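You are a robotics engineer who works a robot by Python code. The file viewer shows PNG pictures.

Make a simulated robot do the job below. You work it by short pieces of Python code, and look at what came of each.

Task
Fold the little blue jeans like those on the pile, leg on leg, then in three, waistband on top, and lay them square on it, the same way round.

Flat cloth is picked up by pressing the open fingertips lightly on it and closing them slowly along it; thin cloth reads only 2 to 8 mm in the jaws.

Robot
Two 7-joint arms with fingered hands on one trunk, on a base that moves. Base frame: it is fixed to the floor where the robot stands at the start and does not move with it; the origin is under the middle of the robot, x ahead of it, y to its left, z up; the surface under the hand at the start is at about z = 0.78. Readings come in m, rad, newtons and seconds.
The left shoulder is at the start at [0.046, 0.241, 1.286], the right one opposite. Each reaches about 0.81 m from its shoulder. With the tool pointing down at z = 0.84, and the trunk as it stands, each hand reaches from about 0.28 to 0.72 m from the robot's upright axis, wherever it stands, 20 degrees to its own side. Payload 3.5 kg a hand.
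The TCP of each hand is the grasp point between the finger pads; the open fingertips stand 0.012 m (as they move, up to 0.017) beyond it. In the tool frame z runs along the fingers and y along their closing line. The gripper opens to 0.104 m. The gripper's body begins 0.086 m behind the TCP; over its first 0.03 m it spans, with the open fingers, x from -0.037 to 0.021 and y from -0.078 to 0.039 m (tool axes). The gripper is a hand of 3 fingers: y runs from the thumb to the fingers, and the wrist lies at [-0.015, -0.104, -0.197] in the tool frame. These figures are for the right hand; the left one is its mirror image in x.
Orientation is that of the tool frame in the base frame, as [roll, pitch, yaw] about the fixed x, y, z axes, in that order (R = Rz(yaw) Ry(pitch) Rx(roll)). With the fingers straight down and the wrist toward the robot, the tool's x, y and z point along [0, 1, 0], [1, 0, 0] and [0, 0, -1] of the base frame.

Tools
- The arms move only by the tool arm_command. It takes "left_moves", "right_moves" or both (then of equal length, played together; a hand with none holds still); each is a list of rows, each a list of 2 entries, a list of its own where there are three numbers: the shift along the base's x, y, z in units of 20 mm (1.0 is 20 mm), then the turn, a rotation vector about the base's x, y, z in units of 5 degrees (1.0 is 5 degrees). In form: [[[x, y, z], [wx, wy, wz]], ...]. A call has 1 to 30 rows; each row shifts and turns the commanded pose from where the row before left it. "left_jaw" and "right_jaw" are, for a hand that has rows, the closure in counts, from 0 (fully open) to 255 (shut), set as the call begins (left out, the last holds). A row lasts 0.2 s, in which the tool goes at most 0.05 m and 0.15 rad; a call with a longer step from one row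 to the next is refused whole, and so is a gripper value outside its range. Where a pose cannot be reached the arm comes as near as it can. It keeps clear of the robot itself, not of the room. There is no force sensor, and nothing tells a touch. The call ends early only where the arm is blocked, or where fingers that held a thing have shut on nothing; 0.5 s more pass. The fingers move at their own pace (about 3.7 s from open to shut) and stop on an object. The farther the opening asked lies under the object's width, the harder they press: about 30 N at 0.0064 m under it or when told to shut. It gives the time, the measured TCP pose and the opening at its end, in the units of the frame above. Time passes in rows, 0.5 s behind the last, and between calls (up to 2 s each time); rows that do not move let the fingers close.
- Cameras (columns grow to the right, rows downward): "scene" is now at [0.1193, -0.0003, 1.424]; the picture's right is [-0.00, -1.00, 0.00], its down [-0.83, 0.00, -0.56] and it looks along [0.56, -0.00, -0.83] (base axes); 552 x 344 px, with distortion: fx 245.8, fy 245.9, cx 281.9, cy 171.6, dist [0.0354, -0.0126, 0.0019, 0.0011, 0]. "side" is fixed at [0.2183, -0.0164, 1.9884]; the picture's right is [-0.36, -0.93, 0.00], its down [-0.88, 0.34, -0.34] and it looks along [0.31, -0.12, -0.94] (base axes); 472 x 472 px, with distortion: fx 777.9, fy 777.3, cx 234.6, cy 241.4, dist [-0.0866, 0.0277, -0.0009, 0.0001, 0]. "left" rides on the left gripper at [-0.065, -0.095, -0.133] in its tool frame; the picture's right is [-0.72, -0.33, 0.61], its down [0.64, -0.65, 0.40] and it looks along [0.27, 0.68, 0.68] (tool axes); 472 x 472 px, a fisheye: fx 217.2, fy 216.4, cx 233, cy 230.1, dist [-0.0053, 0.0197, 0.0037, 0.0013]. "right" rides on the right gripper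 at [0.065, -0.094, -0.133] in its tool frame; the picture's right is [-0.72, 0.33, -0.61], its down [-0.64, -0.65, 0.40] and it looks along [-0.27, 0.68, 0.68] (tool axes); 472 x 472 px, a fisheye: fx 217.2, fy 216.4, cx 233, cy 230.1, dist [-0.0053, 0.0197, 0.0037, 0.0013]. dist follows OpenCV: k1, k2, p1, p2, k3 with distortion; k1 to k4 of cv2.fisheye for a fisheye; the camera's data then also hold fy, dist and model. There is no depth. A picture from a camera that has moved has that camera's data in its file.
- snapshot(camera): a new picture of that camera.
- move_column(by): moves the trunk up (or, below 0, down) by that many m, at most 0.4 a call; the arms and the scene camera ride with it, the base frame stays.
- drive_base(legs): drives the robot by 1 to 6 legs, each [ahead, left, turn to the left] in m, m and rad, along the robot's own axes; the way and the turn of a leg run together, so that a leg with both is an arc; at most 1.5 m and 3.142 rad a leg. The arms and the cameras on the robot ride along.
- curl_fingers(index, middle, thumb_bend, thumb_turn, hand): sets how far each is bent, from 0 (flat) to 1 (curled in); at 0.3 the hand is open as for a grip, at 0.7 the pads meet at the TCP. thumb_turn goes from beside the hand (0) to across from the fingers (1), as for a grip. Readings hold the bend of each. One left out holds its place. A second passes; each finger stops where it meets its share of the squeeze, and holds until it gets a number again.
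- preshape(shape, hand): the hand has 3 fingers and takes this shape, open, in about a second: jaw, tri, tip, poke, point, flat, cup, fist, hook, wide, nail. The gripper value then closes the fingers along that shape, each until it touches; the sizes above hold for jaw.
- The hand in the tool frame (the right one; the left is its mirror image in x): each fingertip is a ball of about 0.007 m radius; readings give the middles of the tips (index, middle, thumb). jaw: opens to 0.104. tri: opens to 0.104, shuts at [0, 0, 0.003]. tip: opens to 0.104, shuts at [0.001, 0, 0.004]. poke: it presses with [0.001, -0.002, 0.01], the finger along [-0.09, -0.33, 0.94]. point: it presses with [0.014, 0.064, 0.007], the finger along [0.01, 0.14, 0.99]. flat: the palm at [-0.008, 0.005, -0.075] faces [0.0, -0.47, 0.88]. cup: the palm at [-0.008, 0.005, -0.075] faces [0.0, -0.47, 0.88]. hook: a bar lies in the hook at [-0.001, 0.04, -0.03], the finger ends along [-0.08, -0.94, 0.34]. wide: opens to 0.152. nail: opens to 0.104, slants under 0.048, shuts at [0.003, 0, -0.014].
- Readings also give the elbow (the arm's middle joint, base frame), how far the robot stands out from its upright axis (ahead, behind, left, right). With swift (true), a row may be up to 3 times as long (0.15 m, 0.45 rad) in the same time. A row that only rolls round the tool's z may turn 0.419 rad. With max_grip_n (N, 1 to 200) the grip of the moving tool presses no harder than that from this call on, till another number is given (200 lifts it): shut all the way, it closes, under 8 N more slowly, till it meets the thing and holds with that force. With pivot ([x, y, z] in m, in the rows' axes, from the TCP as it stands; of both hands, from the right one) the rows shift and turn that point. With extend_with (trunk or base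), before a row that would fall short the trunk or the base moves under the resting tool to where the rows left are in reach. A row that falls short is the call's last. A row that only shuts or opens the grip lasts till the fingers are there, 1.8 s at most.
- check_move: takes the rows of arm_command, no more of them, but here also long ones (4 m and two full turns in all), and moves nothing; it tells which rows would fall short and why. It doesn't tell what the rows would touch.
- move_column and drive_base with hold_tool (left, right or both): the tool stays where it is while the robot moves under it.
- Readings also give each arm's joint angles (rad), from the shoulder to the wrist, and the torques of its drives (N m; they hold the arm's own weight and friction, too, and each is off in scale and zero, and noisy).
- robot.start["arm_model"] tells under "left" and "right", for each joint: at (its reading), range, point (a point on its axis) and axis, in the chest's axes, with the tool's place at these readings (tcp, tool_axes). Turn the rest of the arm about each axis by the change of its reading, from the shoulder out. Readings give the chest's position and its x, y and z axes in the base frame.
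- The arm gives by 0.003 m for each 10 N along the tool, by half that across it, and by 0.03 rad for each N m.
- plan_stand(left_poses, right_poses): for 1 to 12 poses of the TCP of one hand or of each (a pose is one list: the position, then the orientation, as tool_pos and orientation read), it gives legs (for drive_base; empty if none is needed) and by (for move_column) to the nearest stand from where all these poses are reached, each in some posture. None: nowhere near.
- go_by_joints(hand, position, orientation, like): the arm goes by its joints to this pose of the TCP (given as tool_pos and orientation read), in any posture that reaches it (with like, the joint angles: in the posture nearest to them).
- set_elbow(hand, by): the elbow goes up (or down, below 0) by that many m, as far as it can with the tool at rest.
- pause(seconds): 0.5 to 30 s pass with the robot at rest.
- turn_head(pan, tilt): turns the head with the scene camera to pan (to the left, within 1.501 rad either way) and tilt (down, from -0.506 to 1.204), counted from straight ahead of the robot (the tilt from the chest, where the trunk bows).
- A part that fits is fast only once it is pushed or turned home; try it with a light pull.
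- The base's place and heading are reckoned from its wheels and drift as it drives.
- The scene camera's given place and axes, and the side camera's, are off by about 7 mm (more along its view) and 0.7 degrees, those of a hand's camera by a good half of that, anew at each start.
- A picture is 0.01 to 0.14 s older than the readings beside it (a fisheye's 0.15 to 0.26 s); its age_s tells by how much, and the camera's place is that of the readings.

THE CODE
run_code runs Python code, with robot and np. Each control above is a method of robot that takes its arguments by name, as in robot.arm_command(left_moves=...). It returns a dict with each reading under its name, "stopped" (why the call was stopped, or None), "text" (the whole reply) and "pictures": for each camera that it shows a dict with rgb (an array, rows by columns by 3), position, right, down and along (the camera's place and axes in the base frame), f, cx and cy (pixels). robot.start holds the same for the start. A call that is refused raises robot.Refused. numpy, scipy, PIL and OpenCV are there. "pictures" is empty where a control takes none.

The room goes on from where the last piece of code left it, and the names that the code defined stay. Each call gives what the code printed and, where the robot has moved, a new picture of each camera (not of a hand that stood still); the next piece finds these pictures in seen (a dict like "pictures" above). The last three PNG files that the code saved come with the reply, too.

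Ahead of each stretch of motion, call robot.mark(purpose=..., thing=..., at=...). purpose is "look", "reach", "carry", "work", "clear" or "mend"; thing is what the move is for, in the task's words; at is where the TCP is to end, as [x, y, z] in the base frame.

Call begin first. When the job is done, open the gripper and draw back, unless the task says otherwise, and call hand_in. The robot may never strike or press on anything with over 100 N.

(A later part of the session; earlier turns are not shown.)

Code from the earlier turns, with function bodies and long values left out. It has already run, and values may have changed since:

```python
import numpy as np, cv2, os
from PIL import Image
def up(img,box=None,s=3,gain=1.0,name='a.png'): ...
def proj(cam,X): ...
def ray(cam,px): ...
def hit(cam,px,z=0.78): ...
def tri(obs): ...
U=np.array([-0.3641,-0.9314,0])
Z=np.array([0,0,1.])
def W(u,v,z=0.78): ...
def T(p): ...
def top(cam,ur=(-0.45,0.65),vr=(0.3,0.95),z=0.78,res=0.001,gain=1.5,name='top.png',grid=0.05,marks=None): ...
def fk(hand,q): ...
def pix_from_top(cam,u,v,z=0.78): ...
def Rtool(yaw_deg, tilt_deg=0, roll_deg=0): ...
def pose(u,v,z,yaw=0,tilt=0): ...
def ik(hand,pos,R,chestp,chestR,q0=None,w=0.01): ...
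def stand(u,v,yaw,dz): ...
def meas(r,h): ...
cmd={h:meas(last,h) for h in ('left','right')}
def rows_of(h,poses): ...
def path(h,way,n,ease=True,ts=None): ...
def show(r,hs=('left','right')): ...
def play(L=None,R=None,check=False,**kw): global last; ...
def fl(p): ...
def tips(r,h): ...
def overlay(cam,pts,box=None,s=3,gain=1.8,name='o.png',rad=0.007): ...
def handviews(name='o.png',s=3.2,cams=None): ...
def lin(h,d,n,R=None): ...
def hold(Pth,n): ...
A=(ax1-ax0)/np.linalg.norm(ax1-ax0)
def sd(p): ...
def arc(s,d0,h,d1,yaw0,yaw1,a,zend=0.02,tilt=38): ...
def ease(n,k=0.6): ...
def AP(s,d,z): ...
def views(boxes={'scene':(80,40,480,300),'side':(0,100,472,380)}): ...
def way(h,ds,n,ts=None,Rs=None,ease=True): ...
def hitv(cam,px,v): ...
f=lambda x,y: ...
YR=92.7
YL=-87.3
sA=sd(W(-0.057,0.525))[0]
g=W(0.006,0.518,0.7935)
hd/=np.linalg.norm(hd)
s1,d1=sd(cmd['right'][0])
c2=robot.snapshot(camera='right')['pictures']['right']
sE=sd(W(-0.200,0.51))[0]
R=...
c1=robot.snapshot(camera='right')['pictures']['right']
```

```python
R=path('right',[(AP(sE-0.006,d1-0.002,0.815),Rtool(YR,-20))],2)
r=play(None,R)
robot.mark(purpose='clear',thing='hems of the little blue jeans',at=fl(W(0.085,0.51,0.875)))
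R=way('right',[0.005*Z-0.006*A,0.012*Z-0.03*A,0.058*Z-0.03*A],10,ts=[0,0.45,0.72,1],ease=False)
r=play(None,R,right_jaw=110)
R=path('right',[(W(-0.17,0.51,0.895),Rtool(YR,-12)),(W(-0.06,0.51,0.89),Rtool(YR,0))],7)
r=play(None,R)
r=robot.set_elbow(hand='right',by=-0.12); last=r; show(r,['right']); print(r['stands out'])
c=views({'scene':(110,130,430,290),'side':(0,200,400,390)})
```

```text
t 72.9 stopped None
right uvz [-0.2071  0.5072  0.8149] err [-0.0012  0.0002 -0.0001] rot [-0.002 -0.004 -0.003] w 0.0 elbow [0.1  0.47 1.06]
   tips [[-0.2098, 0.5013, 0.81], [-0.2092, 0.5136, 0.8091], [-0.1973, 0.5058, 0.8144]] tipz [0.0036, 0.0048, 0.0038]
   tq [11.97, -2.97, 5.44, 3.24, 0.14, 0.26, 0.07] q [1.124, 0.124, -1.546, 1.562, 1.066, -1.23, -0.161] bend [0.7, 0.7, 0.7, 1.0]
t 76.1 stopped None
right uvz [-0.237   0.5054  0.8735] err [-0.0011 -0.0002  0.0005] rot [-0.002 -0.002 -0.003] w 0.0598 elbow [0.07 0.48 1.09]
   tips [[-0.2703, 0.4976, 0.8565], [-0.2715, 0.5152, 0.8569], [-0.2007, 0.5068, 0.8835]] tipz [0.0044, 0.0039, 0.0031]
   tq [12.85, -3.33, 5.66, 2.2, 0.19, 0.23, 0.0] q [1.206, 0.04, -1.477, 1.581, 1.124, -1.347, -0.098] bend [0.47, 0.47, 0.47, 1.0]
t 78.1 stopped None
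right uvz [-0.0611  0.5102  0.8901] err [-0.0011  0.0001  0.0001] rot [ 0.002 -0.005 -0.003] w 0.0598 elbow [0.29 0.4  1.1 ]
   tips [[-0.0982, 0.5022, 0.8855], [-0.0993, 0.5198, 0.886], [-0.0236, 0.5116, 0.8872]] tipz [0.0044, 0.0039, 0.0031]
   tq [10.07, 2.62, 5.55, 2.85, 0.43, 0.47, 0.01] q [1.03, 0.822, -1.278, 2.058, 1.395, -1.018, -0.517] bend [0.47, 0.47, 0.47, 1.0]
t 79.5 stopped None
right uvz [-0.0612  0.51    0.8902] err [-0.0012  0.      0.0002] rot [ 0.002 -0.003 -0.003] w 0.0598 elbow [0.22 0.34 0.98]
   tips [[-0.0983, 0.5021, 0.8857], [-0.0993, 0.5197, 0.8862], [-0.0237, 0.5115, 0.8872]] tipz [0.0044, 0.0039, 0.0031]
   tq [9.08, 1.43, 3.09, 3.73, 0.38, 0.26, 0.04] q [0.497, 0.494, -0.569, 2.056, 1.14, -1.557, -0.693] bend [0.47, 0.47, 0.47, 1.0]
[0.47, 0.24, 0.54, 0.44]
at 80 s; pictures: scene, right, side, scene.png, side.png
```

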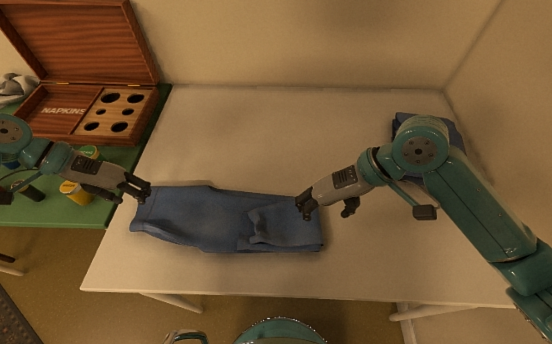

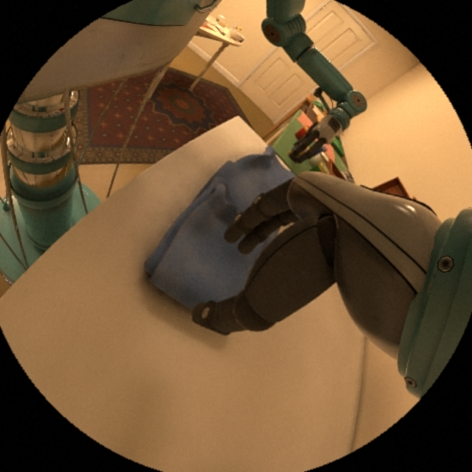

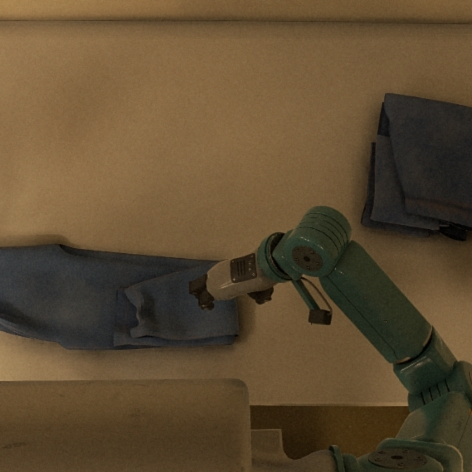

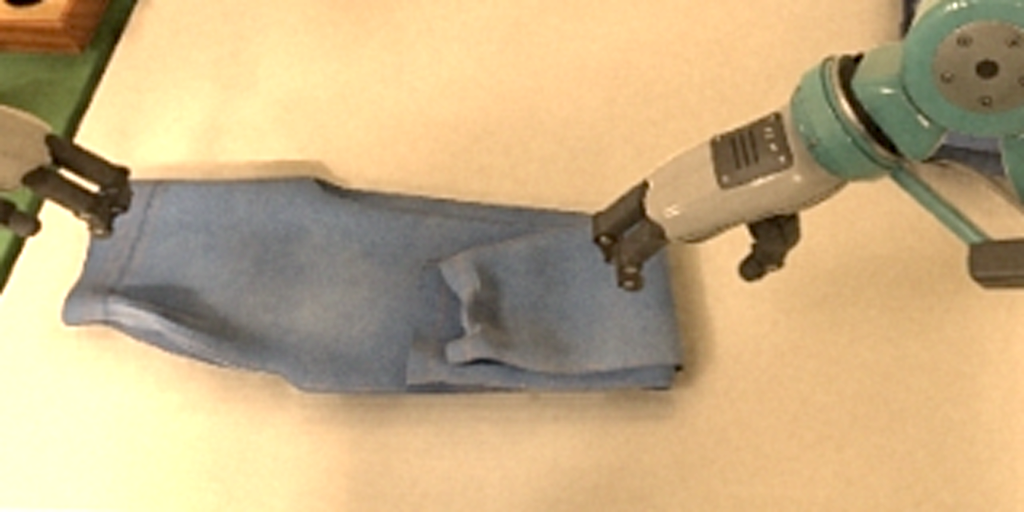

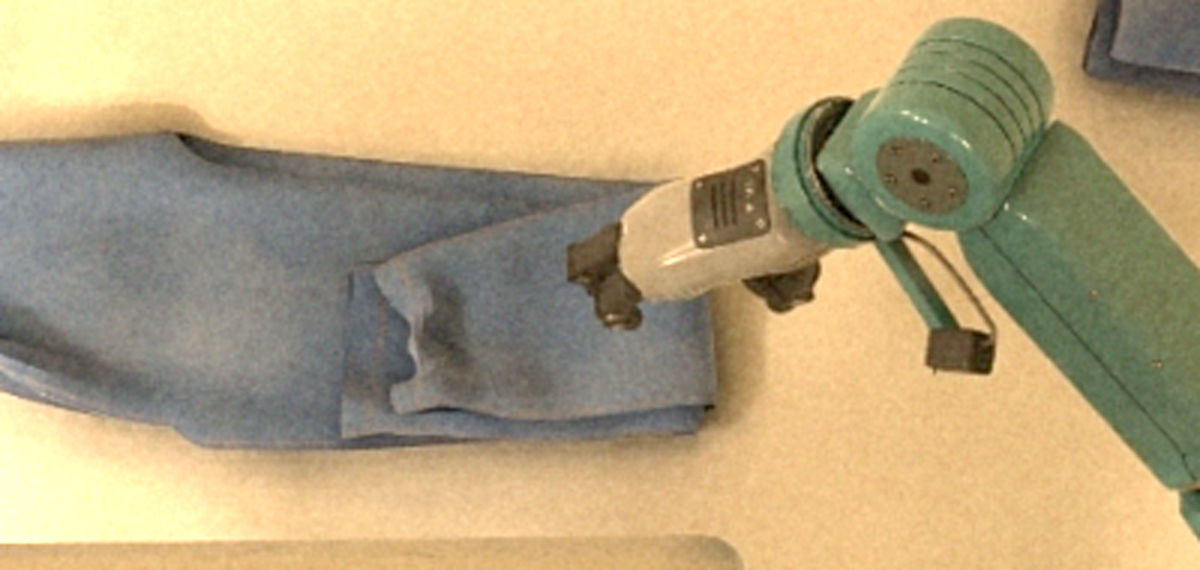

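```python
P13=dict(seen); P13['left']=robot.snapshot(camera='left')['pictures']['left']
up(P13['left']['rgb'],box=(180,100,340,350),s=5,gain=2.4,name='l.png')
k=dict(ur=(-0.56,0.02),vr=(0.43,0.66),res=0.00045,z=0.797,grid=0.02)
Image.fromarray(np.vstack([top(P13['side'],name=None,gain=2.4,**k),top(P13['scene'],name=None,gain=2.1,**k)])).save('t.png')
up(P13['right']['rgb'],box=(130,140,310,350),s=5,gain=2.0,name='r.png')
```

```text
at 80 s; pictures: l.png, t.png, r.png
```

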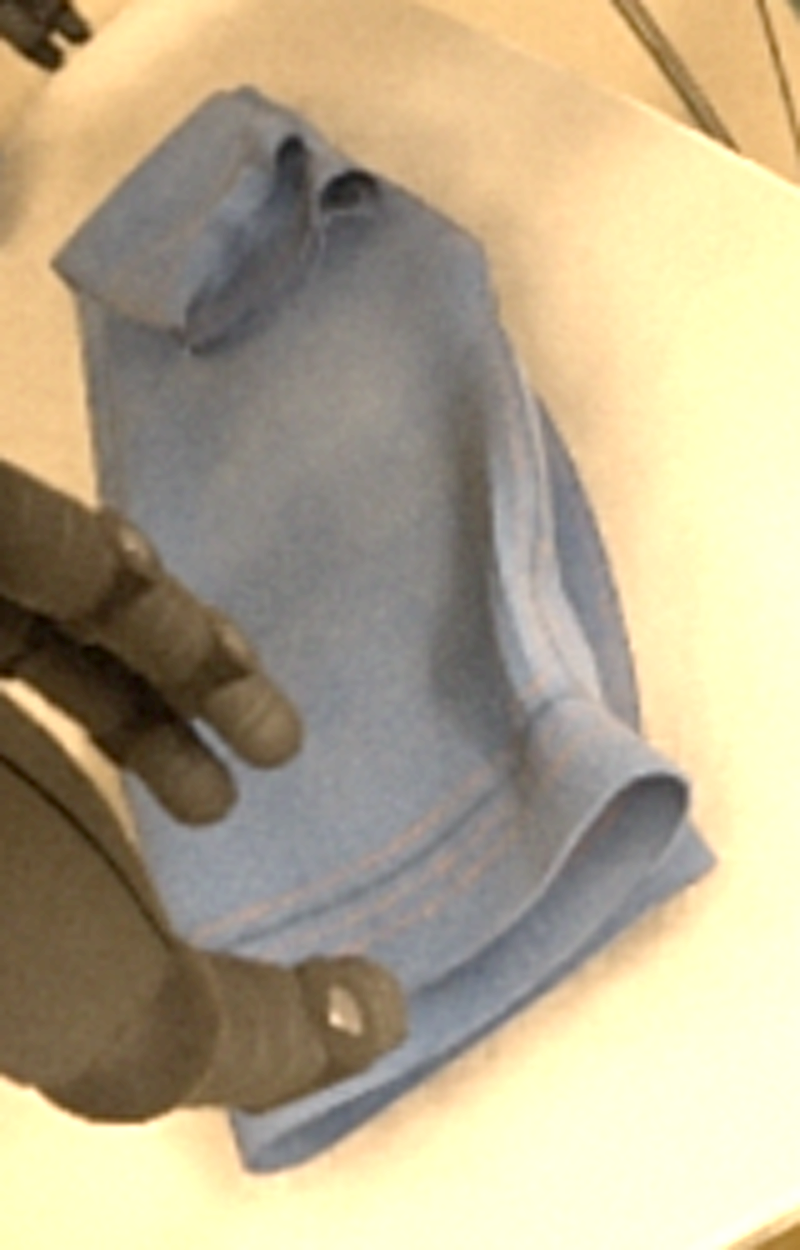

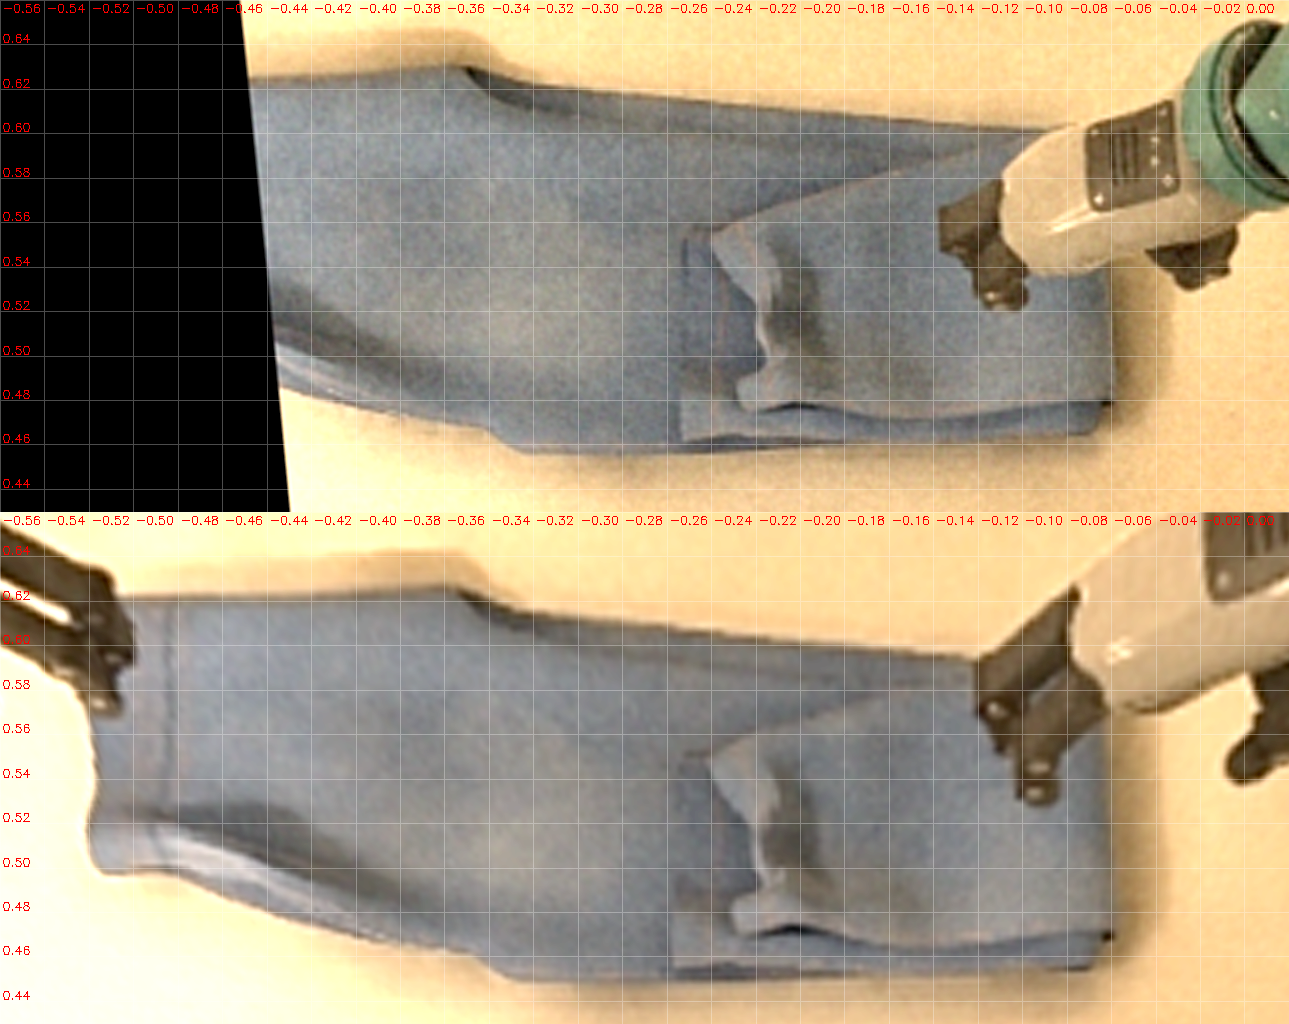

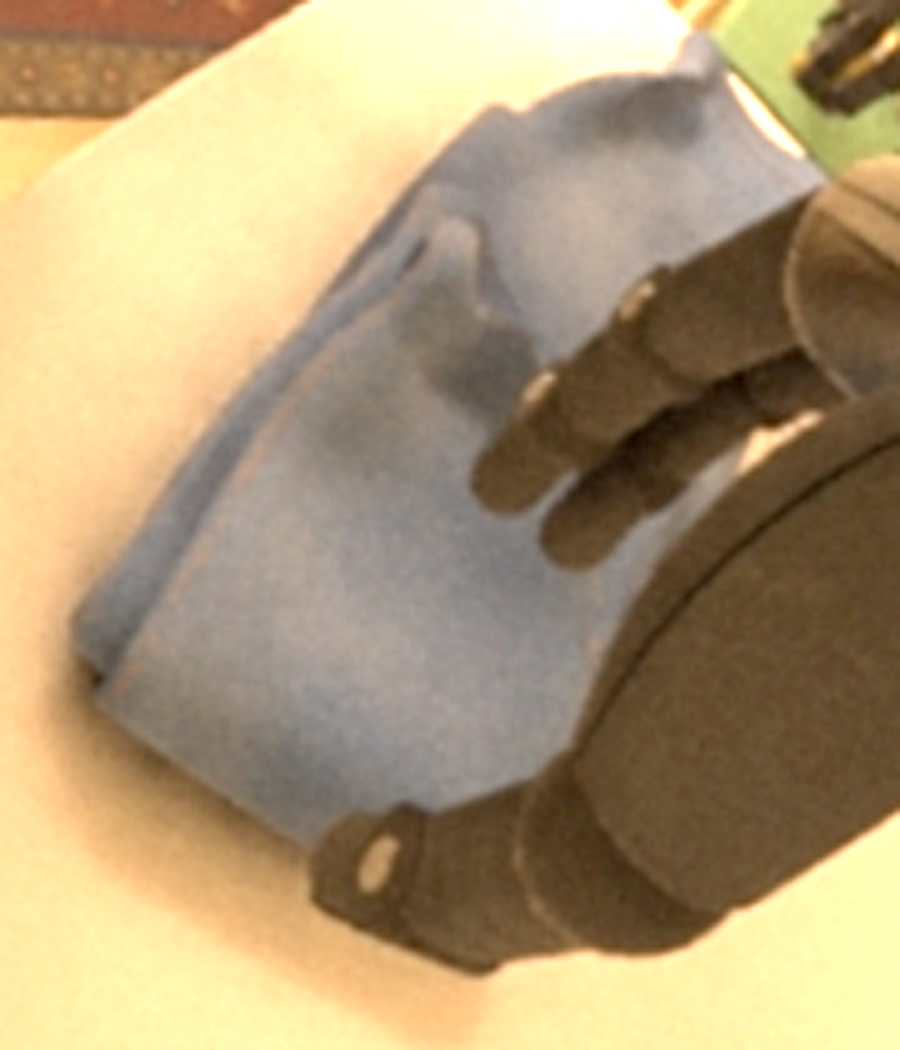

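```python
robot.mark(purpose='work',thing='hems of the little blue jeans',at=fl(W(-0.212,0.509,0.8165)))
R=path('right',[(W(-0.125,0.510,0.84),Rtool(YR,-16)),(W(-0.16,0.510,0.821),Rtool(YR,-18)),(W(-0.205,0.509,0.8155),Rtool(YR,-18))],12)
r=play(None,R)
robot.mark(purpose='clear',thing='hems of the little blue jeans',at=fl(W(0.09,0.52,0.875)))
R=path('right',[(W(-0.205,0.509,0.85),Rtool(YR,-16)),(W(-0.12,0.512,0.885),Rtool(YR,-8)),(W(0.03,0.52,0.88),Rtool(YR,0))],12)
r=play(None,R); print(r['stands out'])
c=views({'scene':(110,130,430,290),'side':(0,200,400,390)})
up(robot.snapshot(camera='left')['pictures']['left']['rgb'],box=(160,80,300,220),s=7,gain=2.6,name='l.png')
```

```text
t 82.4 stopped None
right uvz [-0.2057  0.5091  0.8153] err [-0.0007  0.     -0.0002] rot [-0.003 -0.001 -0.004] w 0.058 elbow [0.07 0.4  0.98]
   tips [[-0.2372, 0.5017, 0.8007], [-0.2386, 0.5179, 0.8002], [-0.1691, 0.5105, 0.824]] tipz [0.004, 0.0043, 0.0031]
   tq [10.46, -5.17, 3.02, 4.21, 0.33, 0.49, -0.01] q [0.716, 0.035, -1.044, 1.581, 0.707, -1.55, -0.464] bend [0.49, 0.48, 0.47, 1.0]
t 85.4 stopped None
right uvz [0.0288 0.5209 0.8803] err [-0.0012  0.0008  0.0003] rot [ 0.004 -0.    -0.001] w 0.0595 elbow [0.3  0.32 1.03]
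   tips [[-0.0086, 0.5135, 0.877], [-0.0072, 0.5295, 0.876], [0.0663, 0.5224, 0.8772]] tipz [0.0033, 0.0043, 0.0031]
   tq [9.13, 4.74, 4.19, 3.13, 0.41, 0.17, 0.07] q [0.478, 0.801, -0.536, 2.004, 1.398, -1.4, -0.885] bend [0.47, 0.47, 0.47, 1.0]
[0.47, 0.24, 0.54, 0.52]
at 85 s; pictures: scene, right, side, scene.png, side.png, l.png
```

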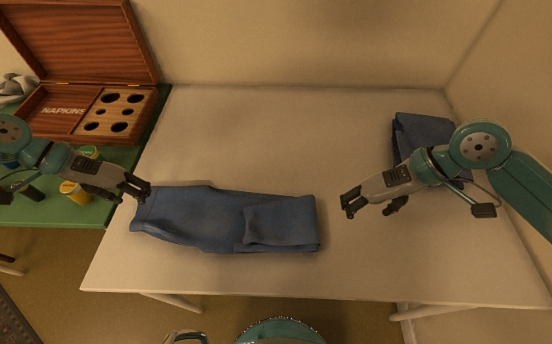

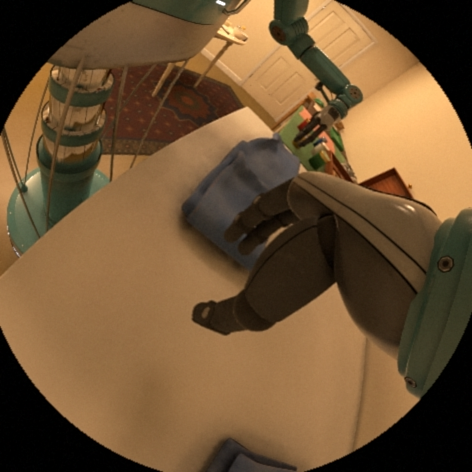

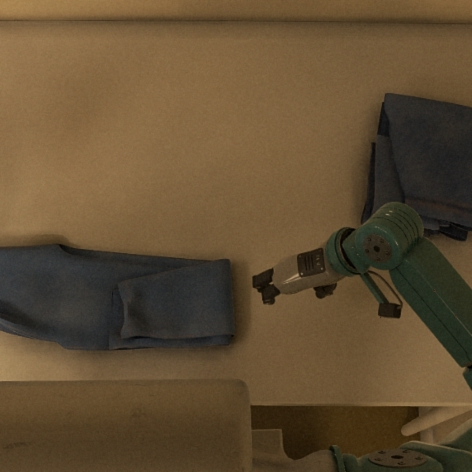

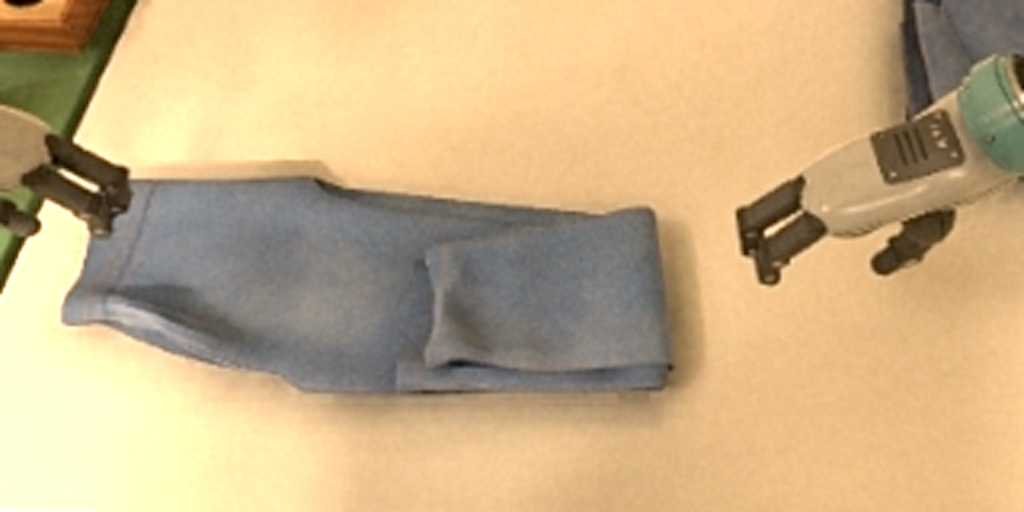

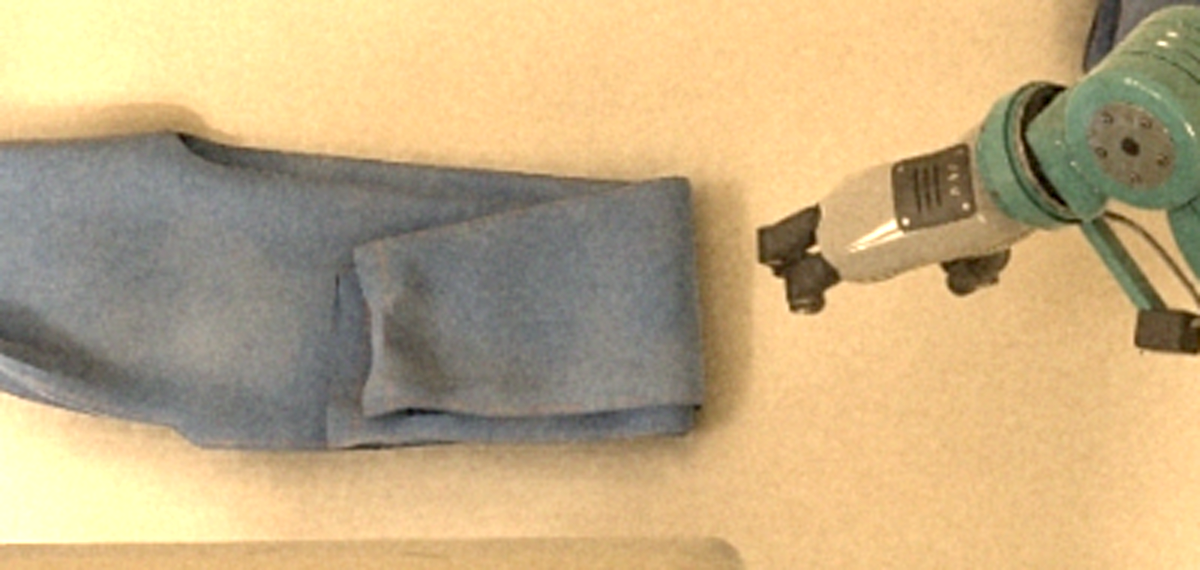

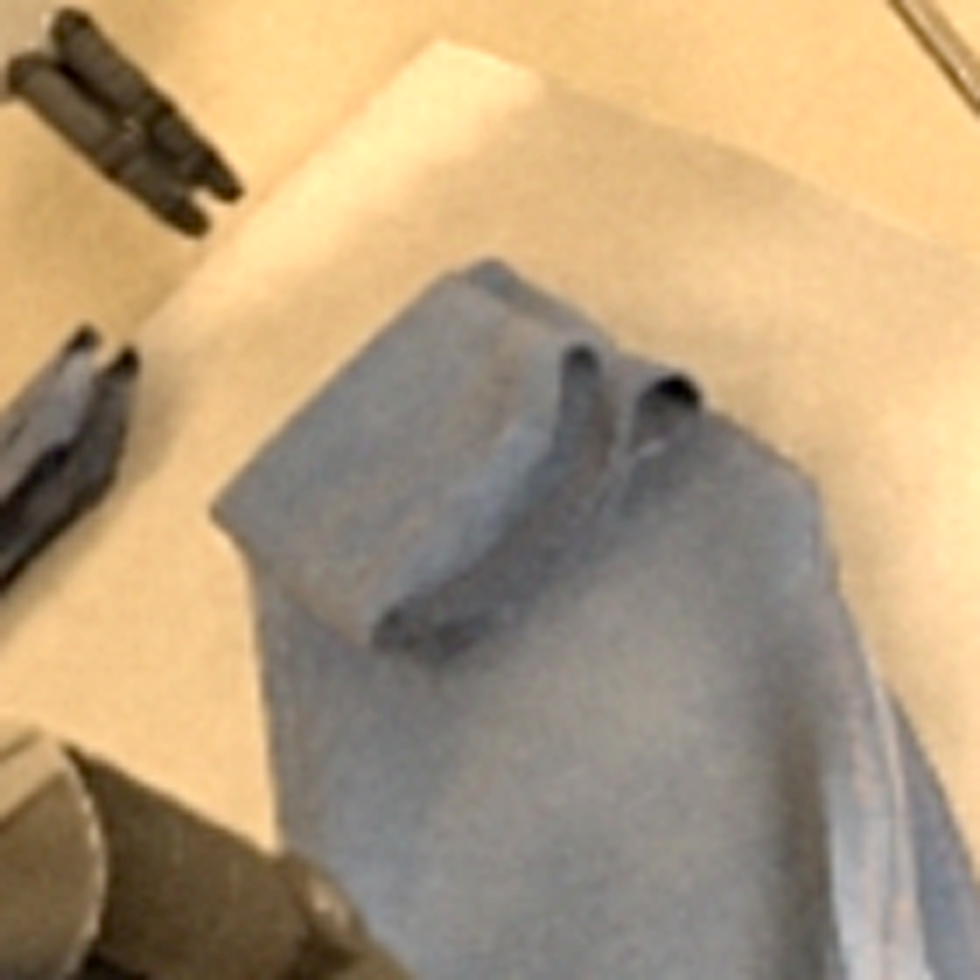

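```python
g=W(-0.4925,0.553,0.7925)
robot.mark(purpose='reach',thing='waistband of the little blue jeans',at=fl(g))
L=path('left',[(g+0.02*Z,Rtool(YL,4.7)),(g,Rtool(YL,4.7))],8)
R=path('right',[(W(0.05,0.465,0.88),Rtool(YR,-5))],8)
r=play(L,R,left_jaw=135); print(r['stands out'])
c1=robot.snapshot(camera='left')['pictures']['left']
overlay(c1,[],box=(140,150,380,420),s=3.8,gain=2.4,name='o.png');
```

```text
t 87.4 stopped None
left uvz [-0.4929  0.5543  0.7941] err [-0.0003  0.0013  0.0016] rot [ 0.003  0.006 -0.002] w 0.0477 elbow [-0.61  0.29  1.03]
   tips [[-0.4613, 0.5501, 0.7921], [-0.4622, 0.5671, 0.7923], [-0.5236, 0.5528, 0.7892]] tipz [0.0044, 0.0042, 0.0025]
   tq [6.32, 7.3, 2.95, 2.67, 0.07, 0.09, 0.01] q [0.41, 0.826, -0.354, 1.356, 1.6, -1.422, -1.567] bend [0.52, 0.52, 0.54, 1.0]
right uvz [0.0493 0.465  0.8801] err [-0.0007 -0.0001  0.0001] rot [ 0.005 -0.003 -0.002] w 0.0595 elbow [0.32 0.28 1.04]
   tips [[0.0123, 0.4576, 0.8734], [0.0138, 0.4737, 0.8726], [0.0869, 0.4665, 0.8804]] tipz [0.0033, 0.0043, 0.0031]
   tq [7.1, 5.59, 4.15, 3.36, 0.35, 0.18, 0.09] q [0.325, 0.93, -0.49, 2.231, 1.325, -1.382, -0.775] bend [0.47, 0.47, 0.47, 1.0]
[0.46, 0.24, 0.53, 0.55]
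at 87 s; pictures: scene, right, left, side, o.png
```

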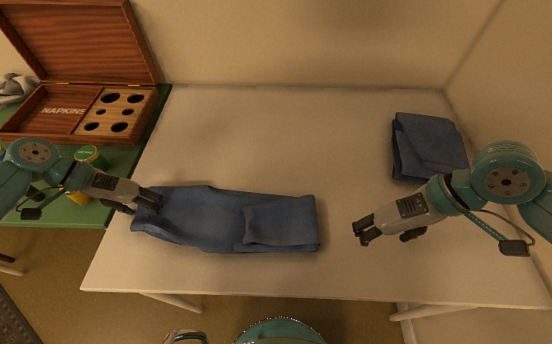

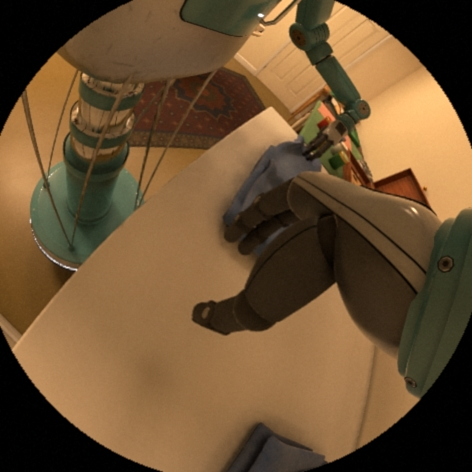

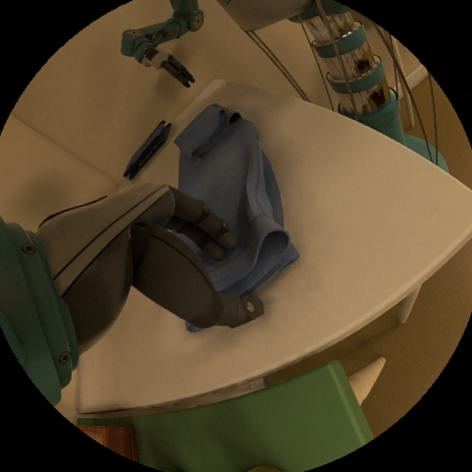

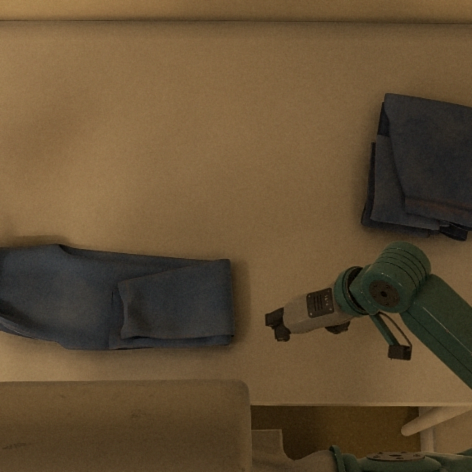

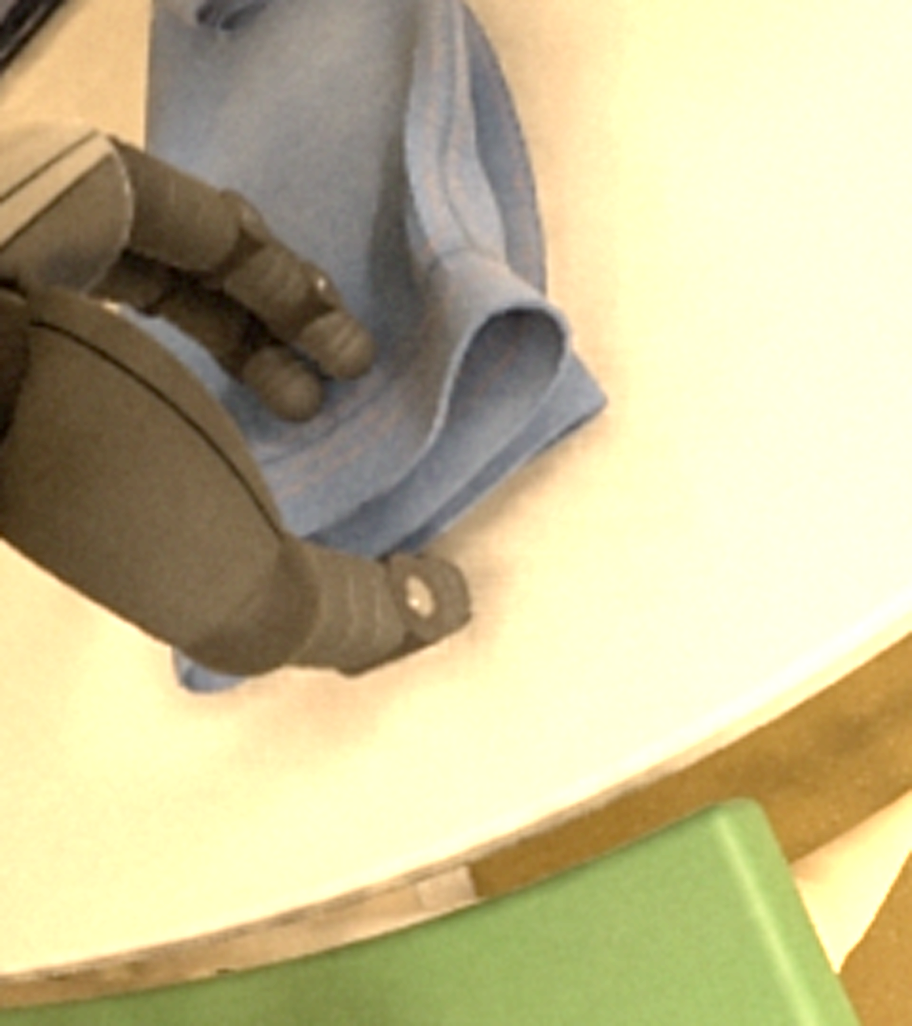

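```python
robot.mark(purpose='work',thing='waistband of the little blue jeans',at=fl(W(-0.095,0.572,0.83)))
p0=cmd['left'][0].copy(); L=[]
for i in range(1,10):
    dist=0.062-0.047*i/9; t=min(13,np.degrees(np.arcsin(0.0052/dist)))
    L.append((p0+A*0.0225*i/9-Z*(0.0012+0.0006*i/9),Rtool(YL,t)))
r=play(hold(L,2),None,left_jaw=255,max_grip_n=30)
c1=robot.snapshot(camera='left')['pictures']['left']
s2,d2=sd(cmd['left'][0]); print(s2,d2)
L=path('left',[(AP(s2+0.006,d2,0.822),Rtool(YL,13)),(AP(s2+0.035,d2,0.865),Rtool(YL,10))],7)
r=play(L,None)
c2=robot.snapshot(camera='left')['pictures']['left']
Image.fromarray(np.hstack([overlay(c,[],box=(140,150,380,420),s=3,gain=2.4,name=None) for c in (c1,c2)])).save('o.png')
up(robot.snapshot(camera='scene')['pictures']['scene']['rgb'],box=(80,140,280,280),s=5,gain=2,name='s.png')
```

```text
t 90.0 stopped None
left uvz [-0.4722  0.5567  0.7969] err [-0.0021  0.0026  0.0062] rot [0.009 0.009 0.002] w 0.0053 elbow [-0.6   0.29  1.02]
   tips [[-0.4715, 0.5508, 0.7935], [-0.4675, 0.568, 0.7944], [-0.493, 0.5563, 0.7895]] tipz [0.0034, 0.0037, 0.0027]
   tq [2.54, 4.14, 0.21, 1.15, -0.38, 0.22, -0.1] q [0.403, 0.778, -0.316, 1.292, 1.695, -1.445, -1.641] bend [0.71, 0.7, 0.6, 1.0]
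0.009151189478701784 -0.08045841516975681
t 92.3 stopped None
left uvz [-0.4354  0.5567  0.8644] err [-0.0003  0.0009 -0.0006] rot [ 0.002 -0.003  0.002] w 0.0 elbow [-0.61  0.29  1.03]
   tips [[-0.4348, 0.5507, 0.861], [-0.4356, 0.5663, 0.8608], [-0.448, 0.557, 0.8603]] tipz [0.0034, 0.0036, 0.0018]
   tq [7.44, 7.77, 4.6, 3.32, 0.78, 0.19, 0.03] q [0.41, 0.84, -0.304, 1.604, 1.676, -1.443, -1.33] bend [0.71, 0.71, 0.65, 1.0]
at 92 s; pictures: scene, left, side, o.png, s.png
```

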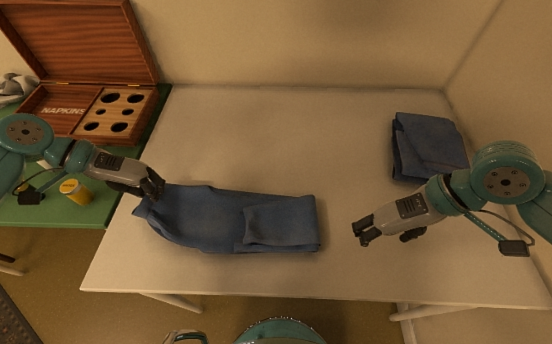

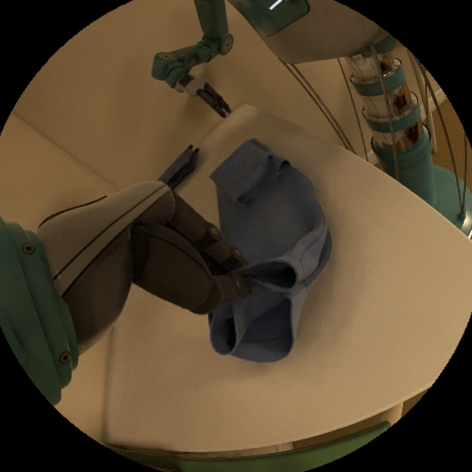

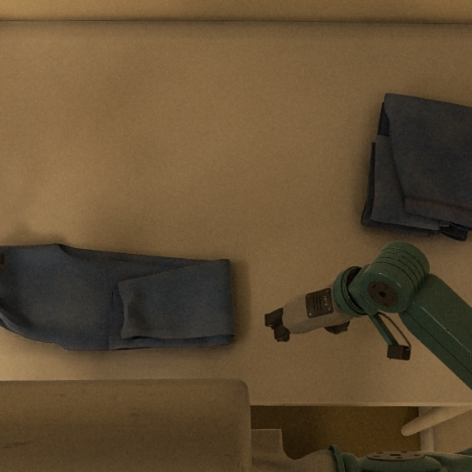

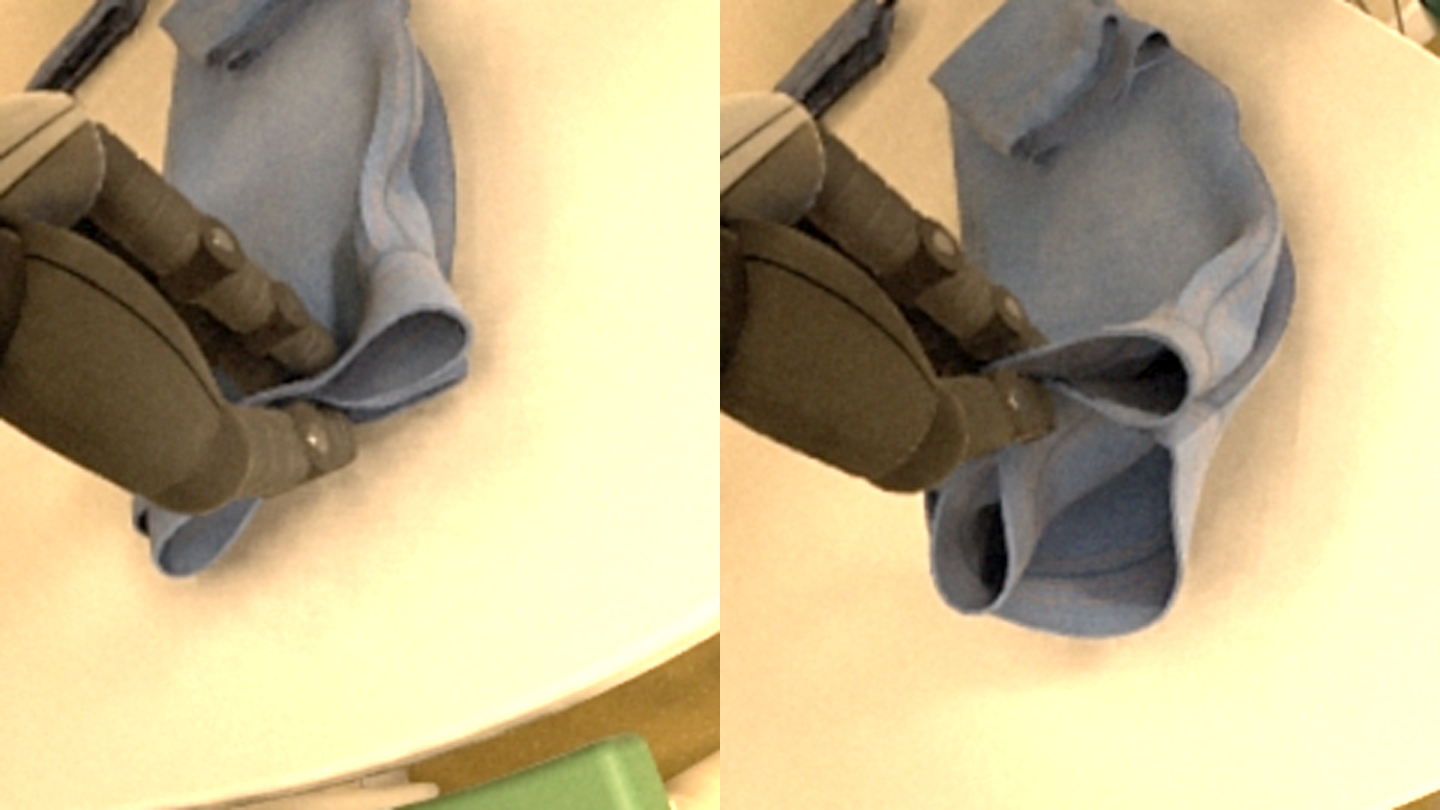

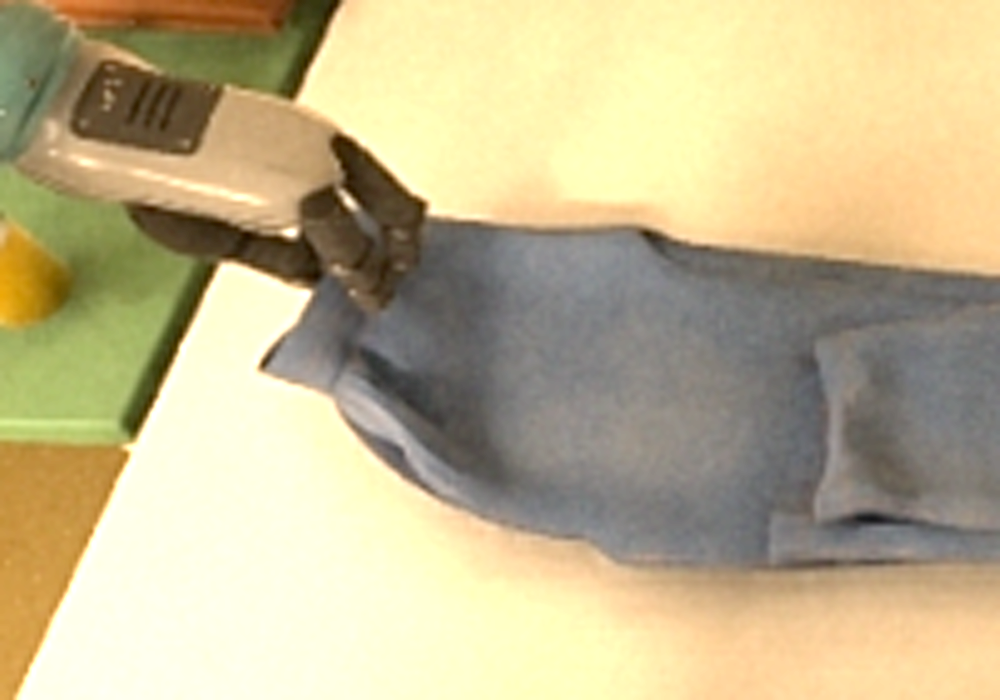

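```python
ims=[robot.snapshot(camera='left')['pictures']['left'] for i in range(6)]
avg=dict(ims[0]); avg['rgb']=np.mean([i['rgb'].astype(np.float32) for i in ims],0)
overlay(avg,tips(last,'left'),box=(190,220,330,375),s=8,gain=3.0,name='o.png');
rs=[robot.snapshot(camera='right')['pictures']['right'] for i in range(4)]
up(np.mean([i['rgb'].astype(np.float32) for i in rs],0),box=(230,100,350,220),s=8,gain=1.8,name='r.png')
```

```text
at 92 s; pictures: o.png, r.png
```

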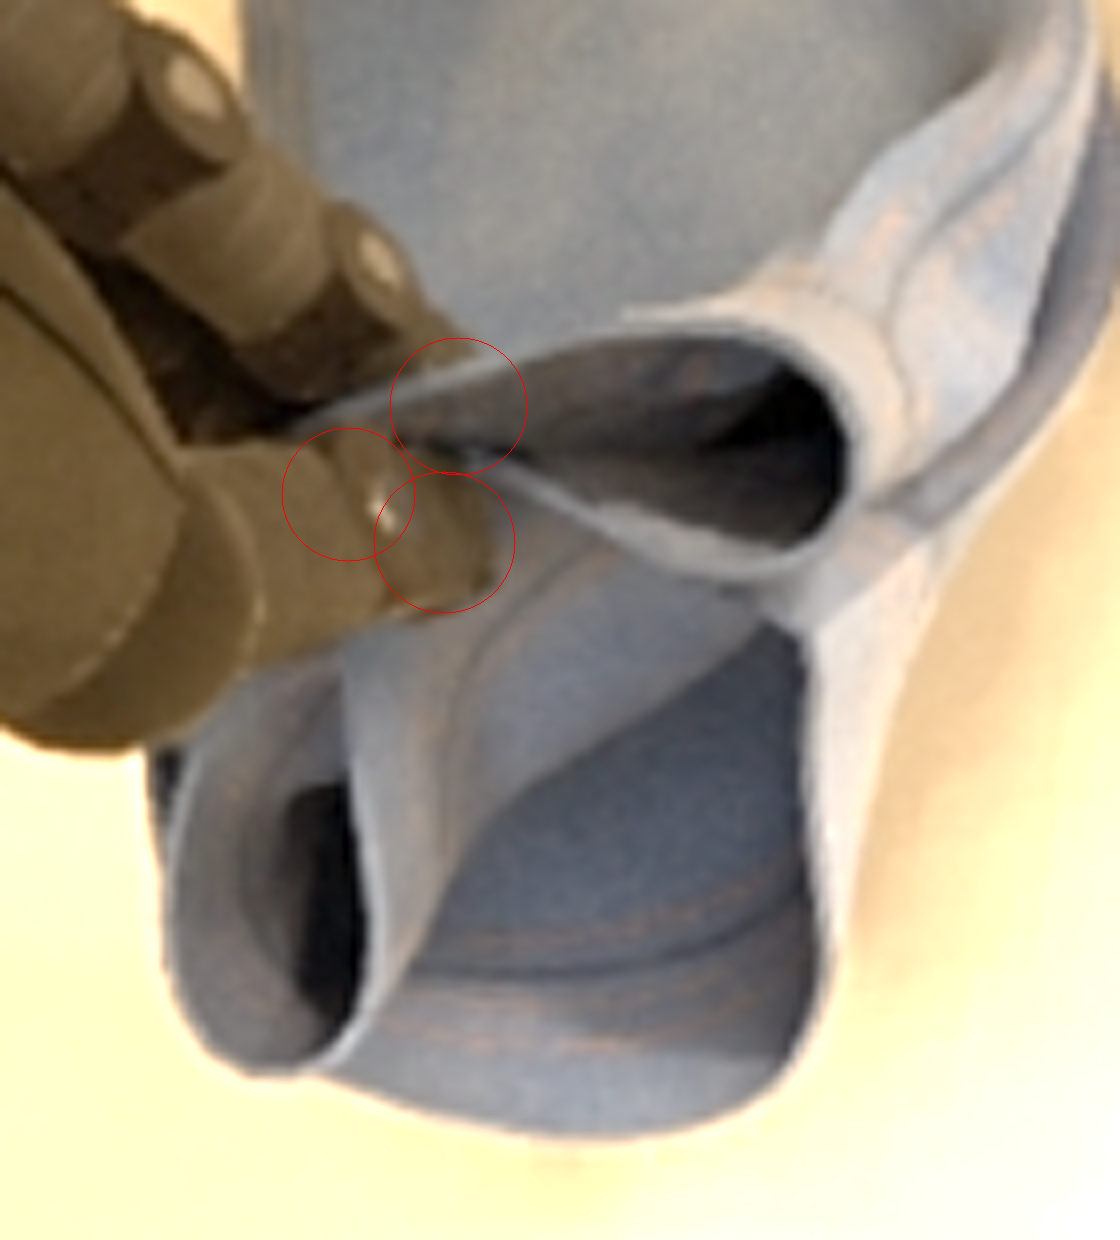

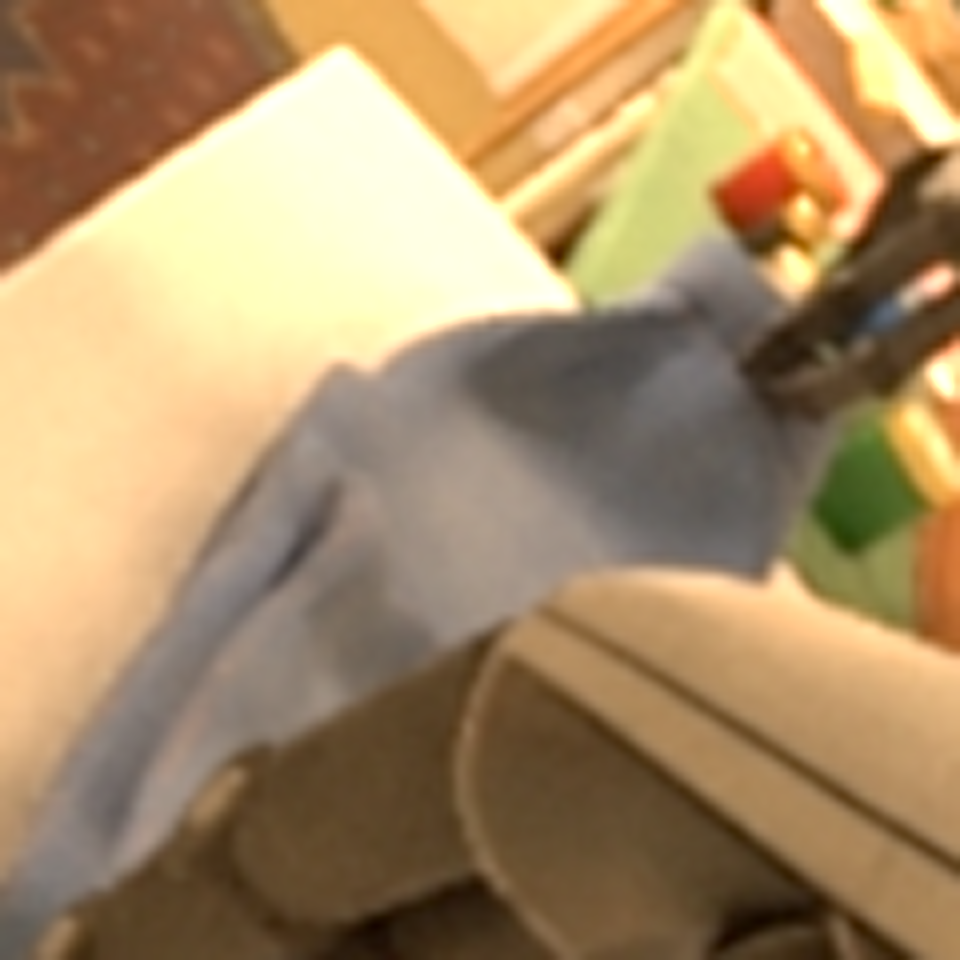

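```python
sB=sd(W(-0.285,0.563))[0]; print(sB)
L=path('left',[(AP(sB-0.10,d2,0.925),Rtool(YL,8)),(AP(sB-0.04,d2,0.965),Rtool(YL,3)),(AP(sB+0.03,d2,0.972),Rtool(YL,-5))],13)
r=play(L,None)
c2=robot.snapshot(camera='left')['pictures']['left']
overlay(c2,[],box=(150,150,400,450),s=3.5,gain=2.6,name='o.png');
c=views({'scene':(110,100,430,290)})
up(robot.snapshot(camera='right')['pictures']['right']['rgb'],box=(190,60,350,260),s=5,gain=1.8,name='r.png')
```

```text
0.19439975445324403
t 95.5 stopped None
left uvz [-0.255   0.5651  0.9717] err [ 0.      0.0007 -0.0003] rot [-0.     0.001  0.003] w 0.0 elbow [-0.53  0.41  1.05]
   tips [[-0.2557, 0.5595, 0.9687], [-0.2562, 0.5746, 0.9681], [-0.267, 0.566, 0.9706]] tipz [0.0031, 0.0036, 0.0022]
   tq [10.3, 1.39, 4.59, 2.72, 0.35, 0.66, -0.02] q [0.895, 0.513, -0.698, 1.93, 1.295, -1.632, -0.499] bend [0.71, 0.71, 0.65, 1.0]
at 97 s; pictures: scene, left, side, o.png, scene.png, r.png
```

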